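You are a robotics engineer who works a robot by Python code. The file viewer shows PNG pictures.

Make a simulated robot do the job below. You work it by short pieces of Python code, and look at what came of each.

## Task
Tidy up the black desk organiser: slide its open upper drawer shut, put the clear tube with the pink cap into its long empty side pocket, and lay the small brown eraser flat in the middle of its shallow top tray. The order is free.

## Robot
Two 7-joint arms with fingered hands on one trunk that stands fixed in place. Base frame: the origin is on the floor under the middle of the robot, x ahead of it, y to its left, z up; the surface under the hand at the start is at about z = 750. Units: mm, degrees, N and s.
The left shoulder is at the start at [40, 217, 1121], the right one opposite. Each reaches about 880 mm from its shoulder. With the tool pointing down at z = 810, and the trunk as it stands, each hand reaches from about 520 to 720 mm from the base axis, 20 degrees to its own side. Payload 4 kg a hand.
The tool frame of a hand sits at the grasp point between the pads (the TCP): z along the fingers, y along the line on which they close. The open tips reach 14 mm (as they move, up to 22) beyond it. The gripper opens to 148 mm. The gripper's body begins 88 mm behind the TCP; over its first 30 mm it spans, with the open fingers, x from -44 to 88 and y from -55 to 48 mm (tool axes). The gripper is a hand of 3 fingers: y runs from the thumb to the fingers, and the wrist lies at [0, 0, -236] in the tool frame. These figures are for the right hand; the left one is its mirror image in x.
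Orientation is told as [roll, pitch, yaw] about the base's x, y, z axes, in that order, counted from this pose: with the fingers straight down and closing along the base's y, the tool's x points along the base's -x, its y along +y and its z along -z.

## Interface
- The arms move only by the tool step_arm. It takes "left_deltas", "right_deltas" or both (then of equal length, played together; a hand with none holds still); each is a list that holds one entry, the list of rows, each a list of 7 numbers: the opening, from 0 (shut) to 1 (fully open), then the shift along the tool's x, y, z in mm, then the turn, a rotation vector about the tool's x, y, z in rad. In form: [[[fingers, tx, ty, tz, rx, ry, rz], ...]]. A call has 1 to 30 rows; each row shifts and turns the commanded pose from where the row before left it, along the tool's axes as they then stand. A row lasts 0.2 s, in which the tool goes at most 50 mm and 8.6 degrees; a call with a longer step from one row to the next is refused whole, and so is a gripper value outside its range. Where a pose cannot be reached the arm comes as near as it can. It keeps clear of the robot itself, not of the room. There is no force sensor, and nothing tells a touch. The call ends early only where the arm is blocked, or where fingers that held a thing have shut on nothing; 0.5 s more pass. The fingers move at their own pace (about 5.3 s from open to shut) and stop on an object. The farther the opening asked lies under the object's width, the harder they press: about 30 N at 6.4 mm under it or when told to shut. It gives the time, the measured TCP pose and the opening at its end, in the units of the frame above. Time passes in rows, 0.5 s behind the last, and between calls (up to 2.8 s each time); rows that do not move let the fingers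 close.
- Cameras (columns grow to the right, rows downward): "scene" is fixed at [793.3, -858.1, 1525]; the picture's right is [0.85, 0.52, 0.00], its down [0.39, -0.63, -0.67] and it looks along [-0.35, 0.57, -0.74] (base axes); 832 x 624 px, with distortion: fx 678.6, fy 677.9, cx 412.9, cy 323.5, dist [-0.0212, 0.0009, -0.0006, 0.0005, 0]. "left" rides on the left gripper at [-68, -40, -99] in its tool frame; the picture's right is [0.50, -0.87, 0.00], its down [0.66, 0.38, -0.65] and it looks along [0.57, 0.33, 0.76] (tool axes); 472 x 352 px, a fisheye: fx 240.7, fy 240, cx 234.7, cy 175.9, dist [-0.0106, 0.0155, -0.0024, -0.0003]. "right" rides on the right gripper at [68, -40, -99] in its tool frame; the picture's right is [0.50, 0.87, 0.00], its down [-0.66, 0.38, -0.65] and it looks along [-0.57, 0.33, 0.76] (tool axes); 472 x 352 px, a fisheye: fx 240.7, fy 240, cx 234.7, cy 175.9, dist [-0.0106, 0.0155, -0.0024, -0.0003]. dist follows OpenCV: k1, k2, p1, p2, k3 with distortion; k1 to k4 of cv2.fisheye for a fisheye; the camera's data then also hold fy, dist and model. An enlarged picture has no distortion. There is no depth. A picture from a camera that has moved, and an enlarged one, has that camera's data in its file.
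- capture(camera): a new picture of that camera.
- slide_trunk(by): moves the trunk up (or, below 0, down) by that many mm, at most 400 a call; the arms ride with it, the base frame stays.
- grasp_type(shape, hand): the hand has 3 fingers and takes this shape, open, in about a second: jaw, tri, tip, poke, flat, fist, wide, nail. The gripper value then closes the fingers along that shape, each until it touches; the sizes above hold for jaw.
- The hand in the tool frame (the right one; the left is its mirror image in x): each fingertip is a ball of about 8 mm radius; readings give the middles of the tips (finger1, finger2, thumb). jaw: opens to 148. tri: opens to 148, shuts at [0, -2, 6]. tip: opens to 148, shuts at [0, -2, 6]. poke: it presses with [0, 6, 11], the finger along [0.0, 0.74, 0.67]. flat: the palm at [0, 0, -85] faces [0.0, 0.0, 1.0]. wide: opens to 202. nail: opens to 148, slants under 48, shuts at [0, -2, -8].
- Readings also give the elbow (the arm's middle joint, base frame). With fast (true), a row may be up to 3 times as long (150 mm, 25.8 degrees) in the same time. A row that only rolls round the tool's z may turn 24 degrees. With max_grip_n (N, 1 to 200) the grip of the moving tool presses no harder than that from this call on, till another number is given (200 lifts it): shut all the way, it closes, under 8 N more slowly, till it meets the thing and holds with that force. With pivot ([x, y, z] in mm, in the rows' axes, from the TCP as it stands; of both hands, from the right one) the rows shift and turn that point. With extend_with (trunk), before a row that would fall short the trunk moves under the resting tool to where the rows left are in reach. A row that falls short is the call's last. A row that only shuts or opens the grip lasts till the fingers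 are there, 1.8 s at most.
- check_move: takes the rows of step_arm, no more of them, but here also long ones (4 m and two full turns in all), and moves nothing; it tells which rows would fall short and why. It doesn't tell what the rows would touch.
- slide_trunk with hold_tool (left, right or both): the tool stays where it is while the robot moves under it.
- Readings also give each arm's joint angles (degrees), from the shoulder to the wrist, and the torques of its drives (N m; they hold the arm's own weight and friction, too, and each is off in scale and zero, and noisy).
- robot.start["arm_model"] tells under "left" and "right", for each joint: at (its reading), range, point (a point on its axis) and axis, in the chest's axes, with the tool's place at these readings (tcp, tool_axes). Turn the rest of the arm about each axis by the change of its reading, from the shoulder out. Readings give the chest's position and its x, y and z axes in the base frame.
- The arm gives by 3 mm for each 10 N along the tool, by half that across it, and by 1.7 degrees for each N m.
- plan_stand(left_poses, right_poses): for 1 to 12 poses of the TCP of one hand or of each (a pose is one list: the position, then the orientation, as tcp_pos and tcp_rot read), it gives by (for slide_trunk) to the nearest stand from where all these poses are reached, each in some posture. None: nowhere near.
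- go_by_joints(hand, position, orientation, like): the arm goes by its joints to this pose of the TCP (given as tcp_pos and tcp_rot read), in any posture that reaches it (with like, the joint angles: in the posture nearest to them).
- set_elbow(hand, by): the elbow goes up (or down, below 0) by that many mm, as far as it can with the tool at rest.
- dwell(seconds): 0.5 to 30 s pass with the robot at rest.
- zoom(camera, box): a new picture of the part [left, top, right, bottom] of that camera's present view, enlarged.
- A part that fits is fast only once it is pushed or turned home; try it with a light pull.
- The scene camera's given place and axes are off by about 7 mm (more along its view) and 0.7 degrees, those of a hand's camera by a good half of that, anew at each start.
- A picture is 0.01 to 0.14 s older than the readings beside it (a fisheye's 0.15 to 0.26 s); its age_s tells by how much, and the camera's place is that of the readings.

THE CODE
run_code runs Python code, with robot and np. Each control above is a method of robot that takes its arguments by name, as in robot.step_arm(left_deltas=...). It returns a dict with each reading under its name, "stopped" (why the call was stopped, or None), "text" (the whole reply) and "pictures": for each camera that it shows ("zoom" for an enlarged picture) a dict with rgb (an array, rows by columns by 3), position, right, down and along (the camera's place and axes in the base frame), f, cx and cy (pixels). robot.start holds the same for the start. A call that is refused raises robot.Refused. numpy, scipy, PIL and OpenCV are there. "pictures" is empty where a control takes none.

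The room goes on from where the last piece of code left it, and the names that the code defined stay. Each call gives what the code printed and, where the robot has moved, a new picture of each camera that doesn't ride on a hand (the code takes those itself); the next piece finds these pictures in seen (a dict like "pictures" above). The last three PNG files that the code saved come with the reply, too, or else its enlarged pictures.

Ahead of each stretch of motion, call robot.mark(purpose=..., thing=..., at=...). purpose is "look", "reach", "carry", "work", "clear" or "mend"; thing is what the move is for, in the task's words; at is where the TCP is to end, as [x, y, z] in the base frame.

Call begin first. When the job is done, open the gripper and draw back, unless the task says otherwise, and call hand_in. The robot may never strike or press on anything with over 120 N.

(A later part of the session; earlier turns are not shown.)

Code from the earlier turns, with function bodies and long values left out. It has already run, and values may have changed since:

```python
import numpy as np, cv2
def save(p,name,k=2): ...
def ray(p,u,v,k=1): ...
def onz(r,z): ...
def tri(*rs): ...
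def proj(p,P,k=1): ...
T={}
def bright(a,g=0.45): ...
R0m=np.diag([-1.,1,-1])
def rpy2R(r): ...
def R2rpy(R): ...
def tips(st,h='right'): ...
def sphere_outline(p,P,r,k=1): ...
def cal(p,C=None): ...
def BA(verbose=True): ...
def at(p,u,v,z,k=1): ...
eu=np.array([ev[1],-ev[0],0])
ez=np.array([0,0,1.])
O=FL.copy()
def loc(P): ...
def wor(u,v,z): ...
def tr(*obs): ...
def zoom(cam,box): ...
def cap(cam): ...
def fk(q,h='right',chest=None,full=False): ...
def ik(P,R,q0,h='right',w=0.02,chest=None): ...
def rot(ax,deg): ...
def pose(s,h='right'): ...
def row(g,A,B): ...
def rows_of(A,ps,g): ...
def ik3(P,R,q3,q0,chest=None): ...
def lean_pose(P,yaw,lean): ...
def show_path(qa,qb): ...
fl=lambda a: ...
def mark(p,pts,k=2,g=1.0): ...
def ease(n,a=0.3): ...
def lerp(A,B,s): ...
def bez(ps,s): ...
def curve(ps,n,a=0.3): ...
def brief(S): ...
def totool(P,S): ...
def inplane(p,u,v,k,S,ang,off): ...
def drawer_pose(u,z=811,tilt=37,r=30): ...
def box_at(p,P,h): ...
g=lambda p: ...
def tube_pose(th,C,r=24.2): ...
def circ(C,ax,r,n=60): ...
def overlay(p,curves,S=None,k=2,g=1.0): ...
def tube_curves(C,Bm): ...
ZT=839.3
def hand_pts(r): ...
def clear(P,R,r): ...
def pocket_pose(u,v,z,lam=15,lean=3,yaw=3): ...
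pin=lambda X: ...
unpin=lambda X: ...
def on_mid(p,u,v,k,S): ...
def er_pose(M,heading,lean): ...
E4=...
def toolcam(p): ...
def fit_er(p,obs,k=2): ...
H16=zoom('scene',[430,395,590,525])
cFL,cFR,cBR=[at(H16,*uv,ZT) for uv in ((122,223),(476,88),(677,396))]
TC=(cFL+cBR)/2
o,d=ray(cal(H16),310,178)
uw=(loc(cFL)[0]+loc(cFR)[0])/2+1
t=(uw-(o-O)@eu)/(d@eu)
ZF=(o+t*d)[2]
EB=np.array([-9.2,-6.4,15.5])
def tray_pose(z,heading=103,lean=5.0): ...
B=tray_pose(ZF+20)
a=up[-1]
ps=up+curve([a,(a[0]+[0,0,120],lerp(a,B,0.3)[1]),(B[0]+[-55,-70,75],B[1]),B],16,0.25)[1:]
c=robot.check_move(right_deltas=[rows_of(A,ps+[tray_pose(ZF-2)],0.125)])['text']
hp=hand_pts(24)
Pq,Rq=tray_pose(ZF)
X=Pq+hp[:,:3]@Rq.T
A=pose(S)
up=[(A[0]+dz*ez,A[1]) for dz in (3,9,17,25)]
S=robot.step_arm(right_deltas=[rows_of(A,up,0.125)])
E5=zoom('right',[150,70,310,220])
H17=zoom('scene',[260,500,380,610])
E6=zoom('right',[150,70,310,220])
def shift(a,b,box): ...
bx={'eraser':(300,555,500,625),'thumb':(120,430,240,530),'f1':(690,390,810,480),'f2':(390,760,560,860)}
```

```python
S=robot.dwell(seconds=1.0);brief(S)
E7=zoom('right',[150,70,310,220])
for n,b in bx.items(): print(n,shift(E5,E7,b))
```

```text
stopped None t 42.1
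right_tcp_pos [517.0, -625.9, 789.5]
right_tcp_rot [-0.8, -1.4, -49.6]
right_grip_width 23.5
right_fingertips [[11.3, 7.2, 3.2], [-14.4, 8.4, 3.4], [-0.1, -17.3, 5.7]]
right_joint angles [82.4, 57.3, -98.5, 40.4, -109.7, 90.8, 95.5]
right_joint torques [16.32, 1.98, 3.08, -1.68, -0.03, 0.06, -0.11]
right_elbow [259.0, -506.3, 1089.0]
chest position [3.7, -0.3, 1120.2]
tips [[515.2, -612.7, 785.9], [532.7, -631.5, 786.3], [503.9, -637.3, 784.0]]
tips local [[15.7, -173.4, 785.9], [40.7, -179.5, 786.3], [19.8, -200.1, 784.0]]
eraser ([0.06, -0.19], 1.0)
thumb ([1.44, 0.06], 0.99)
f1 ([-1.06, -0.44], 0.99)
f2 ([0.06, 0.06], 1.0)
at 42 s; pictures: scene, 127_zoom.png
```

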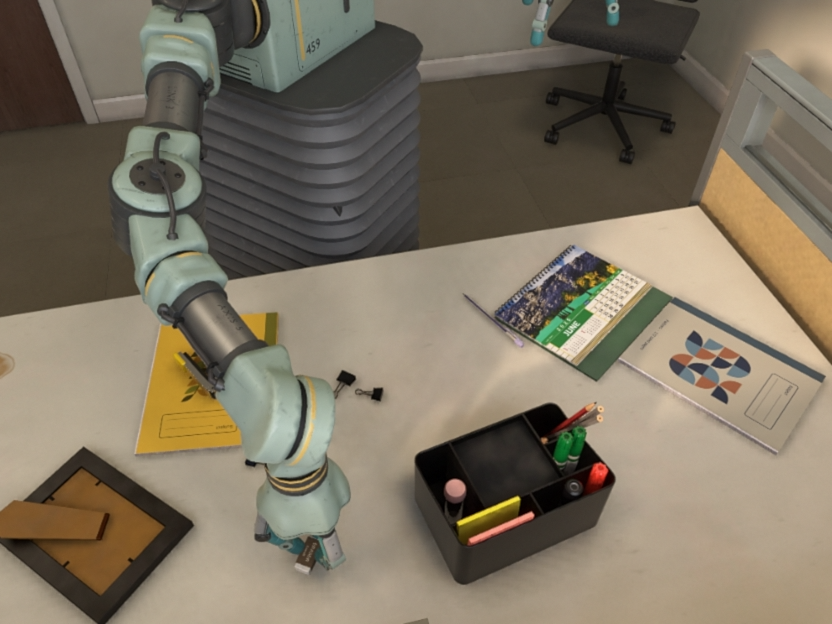

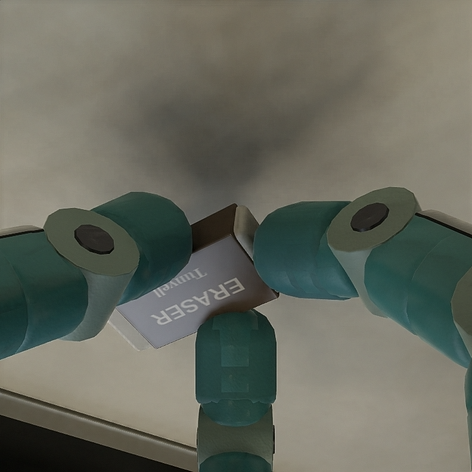

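```python
EB=np.array([-9.6,-6.4,15.5])
A=pose(S);B=tray_pose(ZF+0.5)
eb=lambda X:(X[0]+X[1]@EB,X[1]);uneb=lambda X:(X[0]-X[1]@EB,X[1])
a=eb(A);b=eb(tray_pose(ZF+6))
ps=[uneb(x) for x in curve([a,(wor(0,-150,880),lerp(a,b,0.4)[1]),(wor(-70,0,862),lerp(a,b,0.8)[1]),(b[0]+[0,0,55],b[1]),b],14,0.3)]+[tray_pose(ZF+2.5),B]
for p in ps: print(loc(eb(p)[0]))
rr=rows_of(A,ps,0.125)
c=robot.check_move(right_deltas=[rr])['text'];print(c)
def safe(p):
    u,v,z=loc(eb(p)[0]);return z>851 or v<-90 or (u>32 and v>30)
print(all(map(safe,ps)))
if c.startswith('every') and all(map(safe,ps)):
    robot.mark(purpose='carry',thing='small brown eraser',at=fl(B[0]))
    S=robot.step_arm(right_deltas=[rr]);brief(S);print(B[0])
    E8=zoom('right',[150,70,310,220]);E9=zoom('right',[90,10,380,300]);H18=zoom('scene',[430,395,590,525])
    for n,b_ in bx.items(): print(n,shift(E7,E8,b_))
    save(bright(E8,0.7),'a.png');save(bright(E9,0.6),'b.png');save(bright(H18,0.6),'c.png',1)
```

```text
[  30.7 -190.5  779. ]
[  26.8 -184.9  789.9]
[  20.1 -173.8  805.4]
[  10.4 -155.   823.3]
[   0.4 -129.9  839.1]
[  -7.4 -101.9  850.8]
[-11.7 -72.  859.4]
[-11.2 -41.2 865.1]
[ -4.6 -10.8 868.1]
[  9.   17.4 867.6]
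[ 26.5  37.9 862. ]
[ 39.7  48.1 851. ]
[ 44.4  50.7 839.6]
[ 44.8  50.9 834.4]
[ 44.8  50.9 830.9]
[ 44.8  50.9 828.9]
every row is in reach
right fingertips at the last pose, as now bent (base frame): [[657.0, -416.0, 841.0], [675.0, -434.0, 843.0], [647.0, -442.0, 840.0]]
True
stopped None t 46.3
right_tcp_pos [658.9, -428.3, 843.9]
right_tcp_rot [2.3, -4.4, -47.2]
right_grip_width 23.8
right_fingertips [[11.3, 7.2, 3.2], [-14.4, 8.4, 3.4], [-0.1, -17.3, 5.7]]
right_joint angles [88.4, 34.7, -96.8, 36.7, -115.3, 95.3, 110.5]
right_joint torques [22.8, 1.65, 2.96, -1.09, -0.05, 0.04, -0.05]
right_elbow [355.1, -400.9, 1110.7]
chest position [6.5, -0.4, 1119.9]
tips [[656.8, -415.2, 840.1], [675.1, -433.2, 842.0], [646.8, -440.3, 837.5]]
tips local [[26.0, 69.4, 840.1], [51.2, 64.4, 842.0], [31.4, 42.9, 837.5]]
[ 659.3 -429.2  843.8]
eraser ([-0.69, 0.19], 0.91)
thumb ([-1.31, 0.06], 0.9)
f1 ([-0.81, 0.06], 0.62)
f2 ([12.31, -12.31], -0.08)
at 46 s; pictures: scene, a.png, b.png, c.png
```

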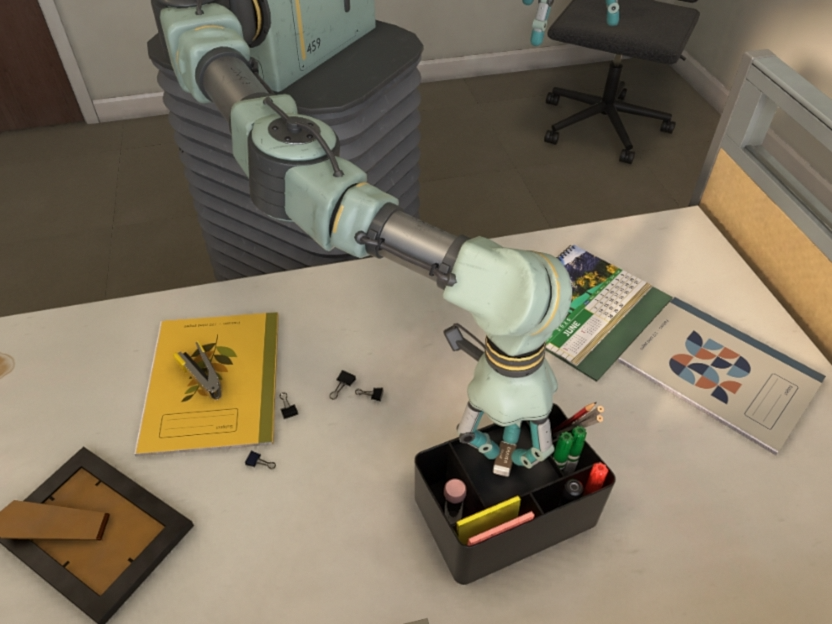

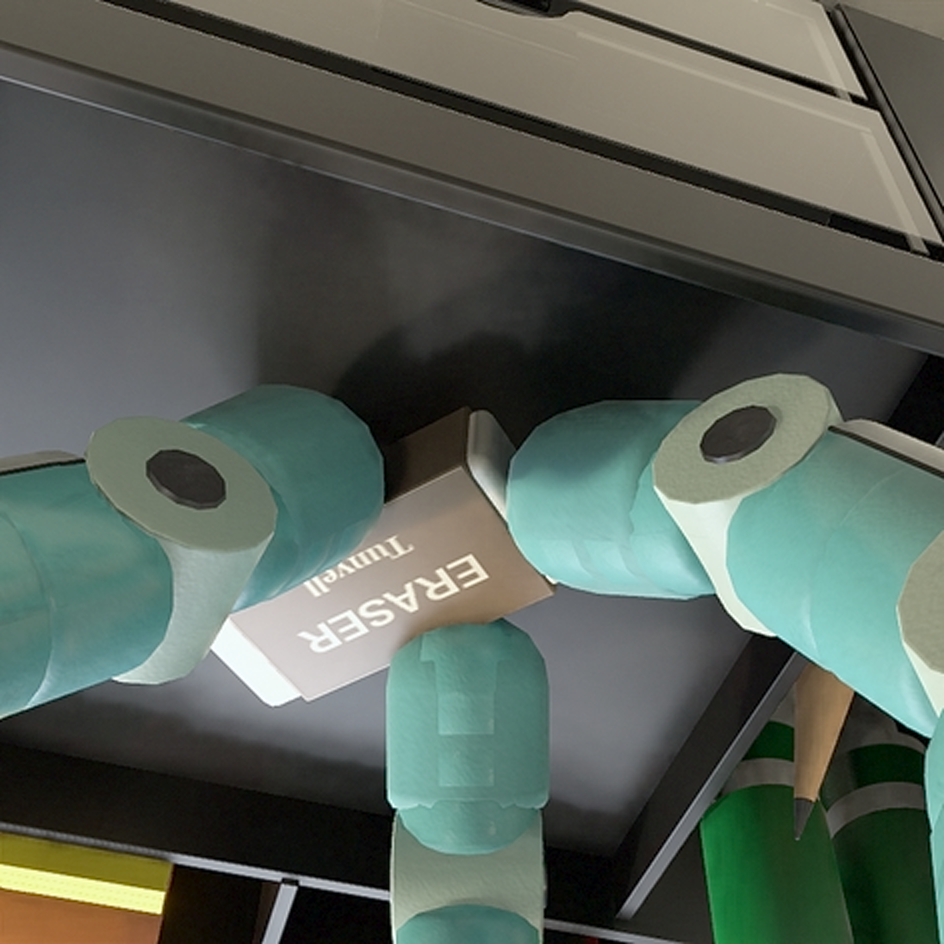

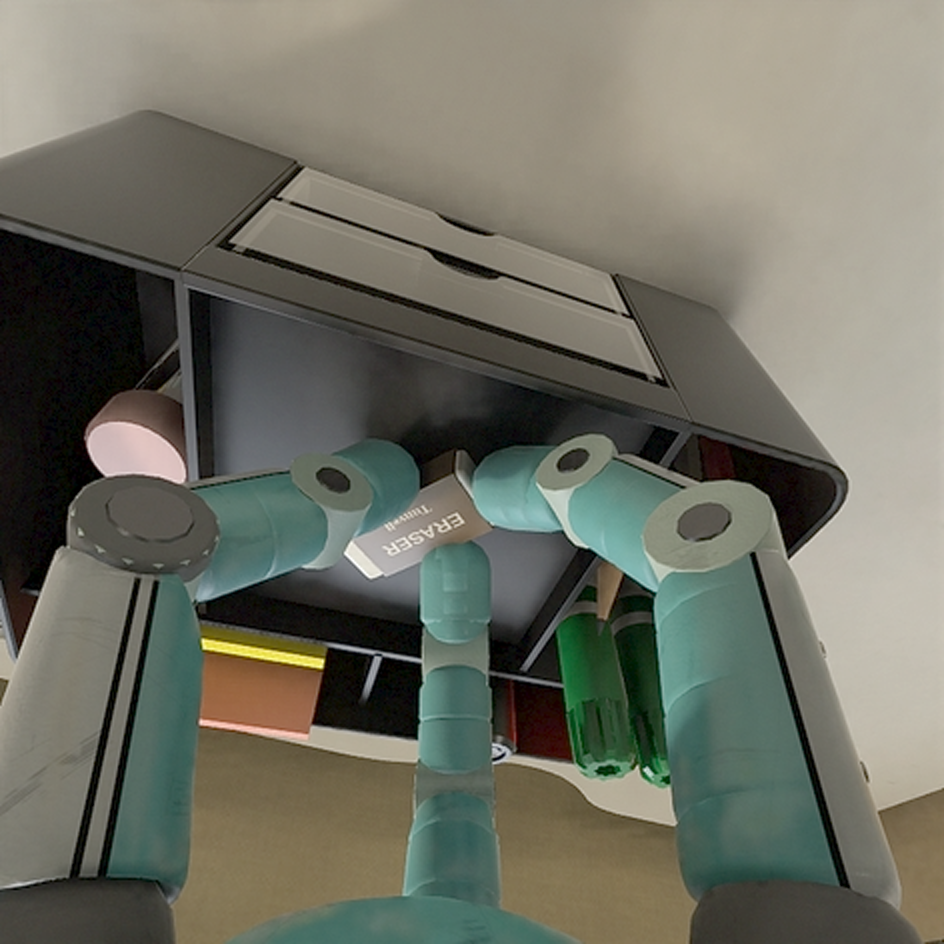

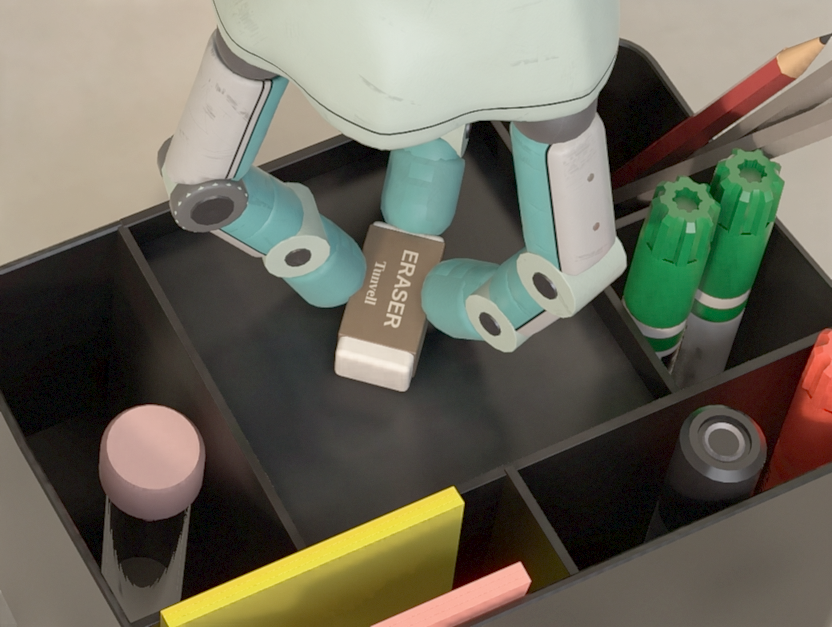

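```python
S14=S
rimP=[]
for n,h,s_ in (('FL',(181,277),(122,223)),('FR',(689,429),(476,88)),('BR',(522,672),(677,396)),('divT',(378,654),(507,467))):
    P,e=tr((E9,*h,2),(H18,*s_,1));print(n,loc(P),e);rimP.append(P)
eP=[]
for n,h,s_ in (('er1',(465,466),(371,226)),('er2',(555,595),(445,241)),('er3',(306,702),(415,354)),('er4',(230,617),(338,337))):
    P,e=tr((E8,*h,2),(H18,*s_,1));print(n,loc(P),e);eP.append(P)
el2=eP[0]+eP[1]-eP[2]-eP[3];el2/=np.linalg.norm(el2)
ec=np.mean(eP,0)-1.7*el2;tc=(rimP[0]+rimP[2])/2;print(loc(ec),loc(tc),tc-ec)
```

```text
FL [ -2.3   1.6 842.5] [0.1 0.1]
FR [  0.4  98.9 842. ] [1.9 1.9]
BR [ 94.8  97.  840.9] [1.4 1.4]
divT [ 94.3  50.5 843.1] [1.1 1.1]
er1 [ 24.1  55.3 842.4] [0.9 0.9]
er2 [ 36.3  68.4 843.7] [1.3 1.3]
er3 [ 59.7  46.6 843.1] [0.9 0.9]
er4 [ 48.1  34.8 842.9] [1.4 1.4]
[ 43.3  50.2 843. ] [ 46.3  49.3 841.7] [ 2.  -2.4 -1.3]
at 46 s; pictures: none, as the robot has not moved
```

```python
A=pose(S);B=(A[0]+[2,-2.3,-1.2],A[1])
rr=rows_of(A,[lerp(A,B,0.6),B,B],0.125)
c=robot.check_move(right_deltas=[rr])['text'];print(c)
if c.startswith('every'):
    robot.mark(purpose='carry',thing='small brown eraser',at=fl(B[0]))
    S=robot.step_arm(right_deltas=[rr]);brief(S)
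    A=pose(S);F=(np.array([540.,-365,975]),A[1])
    up=[(A[0]+dz*ez,A[1]) for dz in (4,13)]
    ps=up+curve([up[-1],(A[0]+[0,0,95],A[1]),F],15,0.2)[1:]
    rr=[[0.26,0,0,0,0,0,0]]+rows_of(A,ps,[0.26]*4+[1.0]*(len(ps)-4))
    c=robot.check_move(right_deltas=[rr])['text'];print(c)
    if c.startswith('every') and S['stopped'] is None:
        robot.mark(purpose='clear',thing='small brown eraser',at=fl(F[0]))
        S=robot.step_arm(right_deltas=[rr]);brief(S)
        H19=zoom('scene',[400,370,640,600]);R7=cap('right');G1=zoom('right',box_at(R7,wor(30,45,820),100))
        save(bright(H19,0.7),'a.png',1);save(bright(G1,0.6),'b.png')
```

```text
every row is in reach
right fingertips at the last pose, as now bent (base frame): [[659.0, -419.0, 839.0], [677.0, -437.0, 841.0], [649.0, -444.0, 838.0]]
stopped None t 47.1
right_tcp_pos [660.7, -431.2, 844.5]
right_tcp_rot [2.3, -4.4, -47.2]
right_grip_width 23.9
right_fingertips [[11.3, 7.2, 3.2], [-14.4, 8.4, 3.4], [-0.1, -17.3, 5.7]]
right_joint angles [88.2, 33.7, -96.8, 33.9, -114.9, 95.3, 108.7]
right_joint torques [20.87, 0.54, 2.52, -1.48, -0.12, -0.23, -0.15]
right_elbow [359.7, -393.8, 1106.7]
chest position [6.1, -0.1, 1120.0]
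tips [[658.6, -418.1, 840.7], [676.9, -436.1, 842.6], [648.6, -443.2, 838.1]]
tips local [[29.1, 68.0, 840.7], [54.3, 63.0, 842.6], [34.5, 41.5, 838.1]]
every row is in reach
right fingertips at the last pose, as now bent (base frame): [[538.0, -352.0, 969.0], [556.0, -370.0, 971.0], [528.0, -378.0, 968.0]]
stopped None t 52.3
right_tcp_pos [538.7, -364.1, 974.7]
right_tcp_rot [2.3, -4.4, -47.2]
right_grip_width 147.0
right_fingertips [[70.9, 40.8, 6.2], [-71.4, 40.6, 6.4], [0.6, -83.1, 5.8]]
right_joint angles [107.8, 53.4, -100.9, 89.3, -119.6, 110.5, 136.4]
right_joint torques [16.48, -2.37, 5.4, -1.65, -0.08, -0.07, -0.16]
right_elbow [271.9, -490.7, 1191.0]
chest position [4.9, -0.4, 1119.8]
tips [[521.0, -284.6, 964.7], [617.3, -388.9, 975.4], [478.0, -420.4, 965.6]]
tips local [[-159.1, 104.3, 964.7], [-21.5, 69.8, 975.4], [-120.7, -32.9, 965.6]]
at 52 s; pictures: scene, a.png, b.png
```

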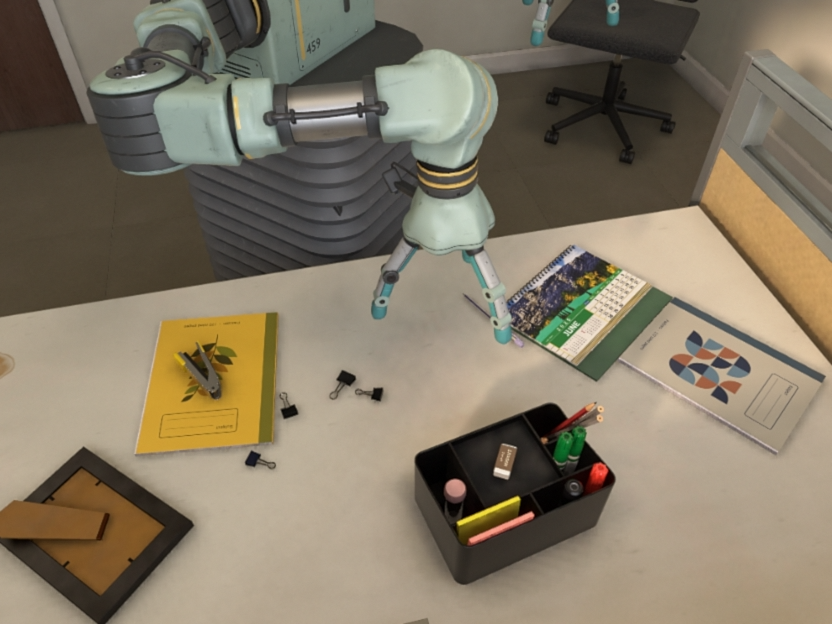

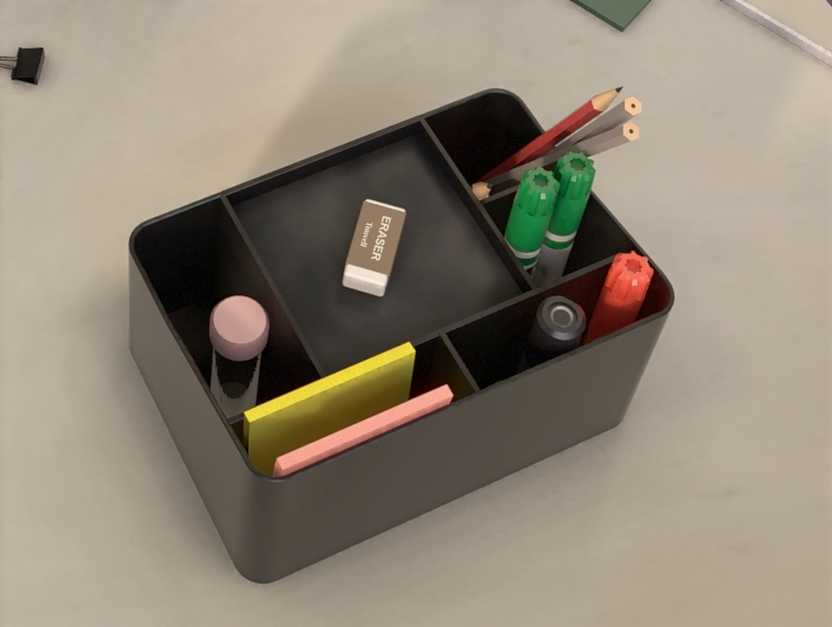

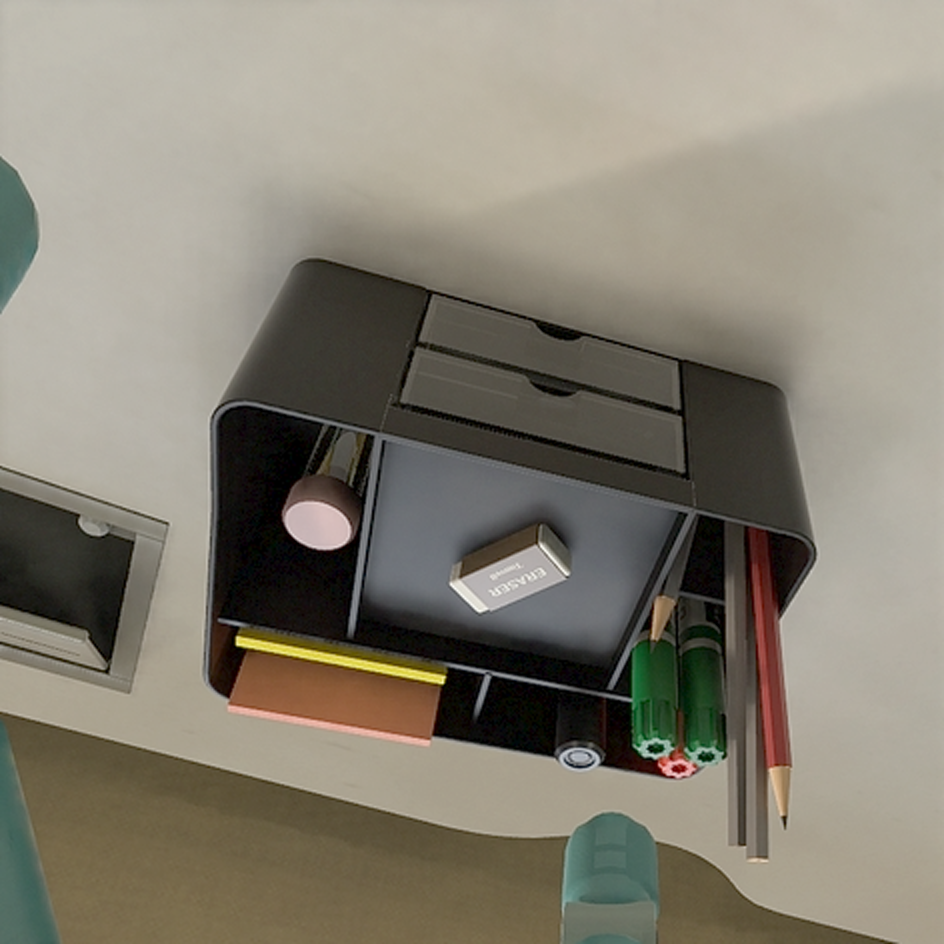

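```python
ec=np.mean([at(H19,*uv,839) for uv in ((363,199),(407,208),(387,284),(343,275))],0);print('eraser off centre',ec-TC)
for n,a,b in (('pencil1',(633,106),(758,860)),('pencil2',(631,131),(737,846))):
    P,e=tr((H19,*a,1),(G1,*b,2));print(n,P-T[n],e)
G2=zoom('right',box_at(R7,wor(-5,50,795),48));save(bright(G2,0.55),'a.png')
fin=cap('scene');d=np.abs(fin['rgb'].astype(int)-robot.start['pictures']['scene']['rgb'].astype(int)).clip(0,85).astype(np.uint8)*3;save(d,'b.png',1)
```

```text
eraser off centre [-0.2  0.2 -0.3]
pencil1 [17.5 -8.3 -9.3] [1.5 1.5]
pencil2 [ 13.   -6.1 -11.3] [1.9 1.9]
at 52 s; pictures: a.png, b.png
```

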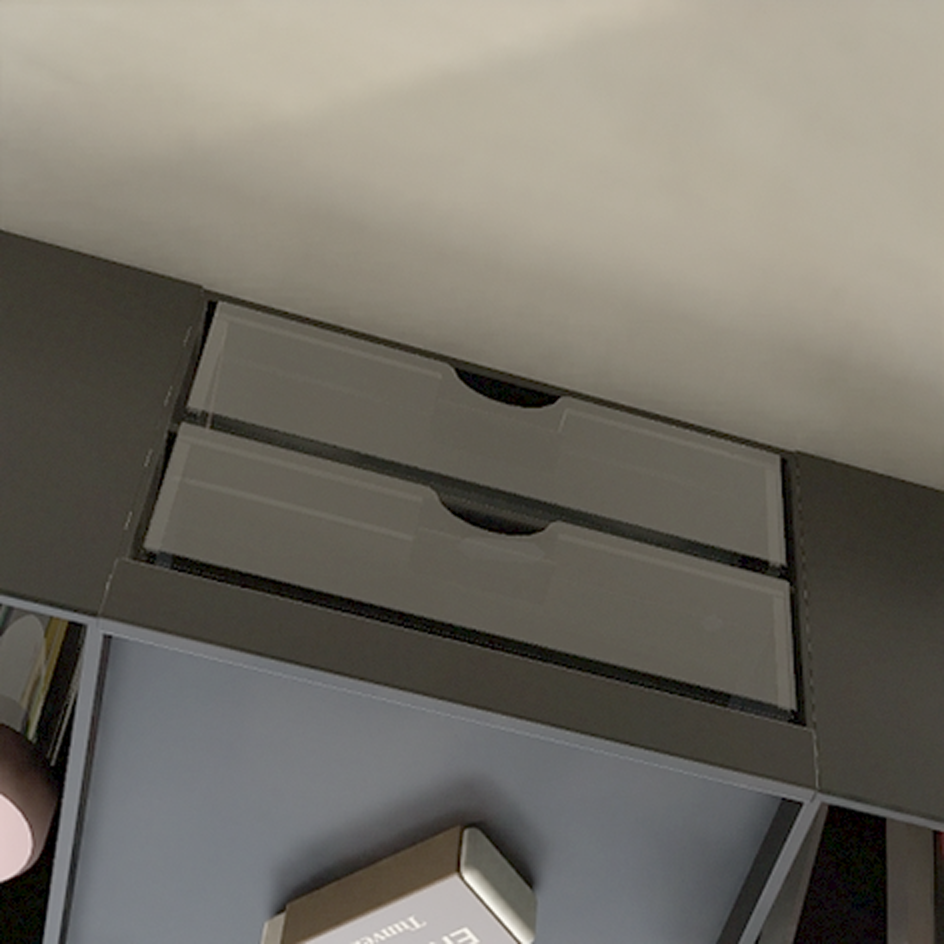

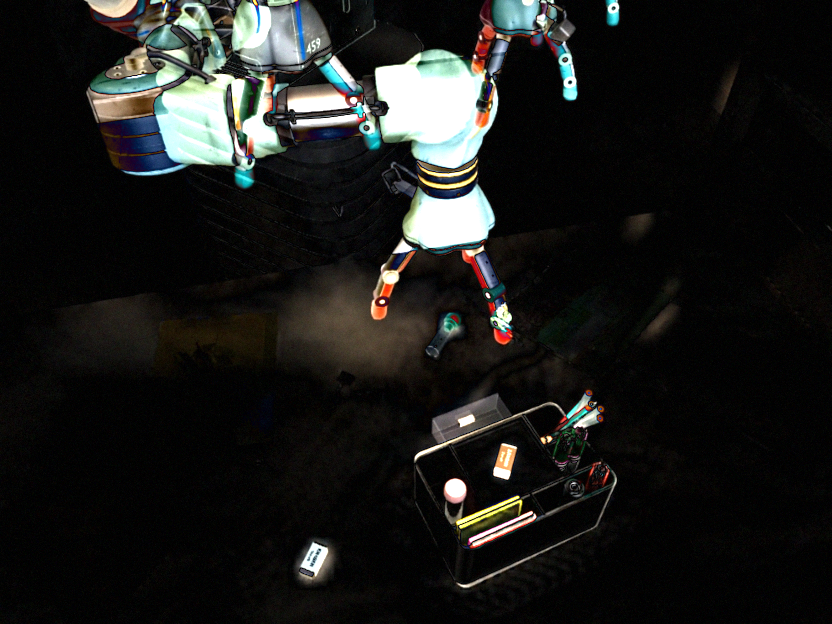

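Request:
hand_in()

```text
Handed in.
```

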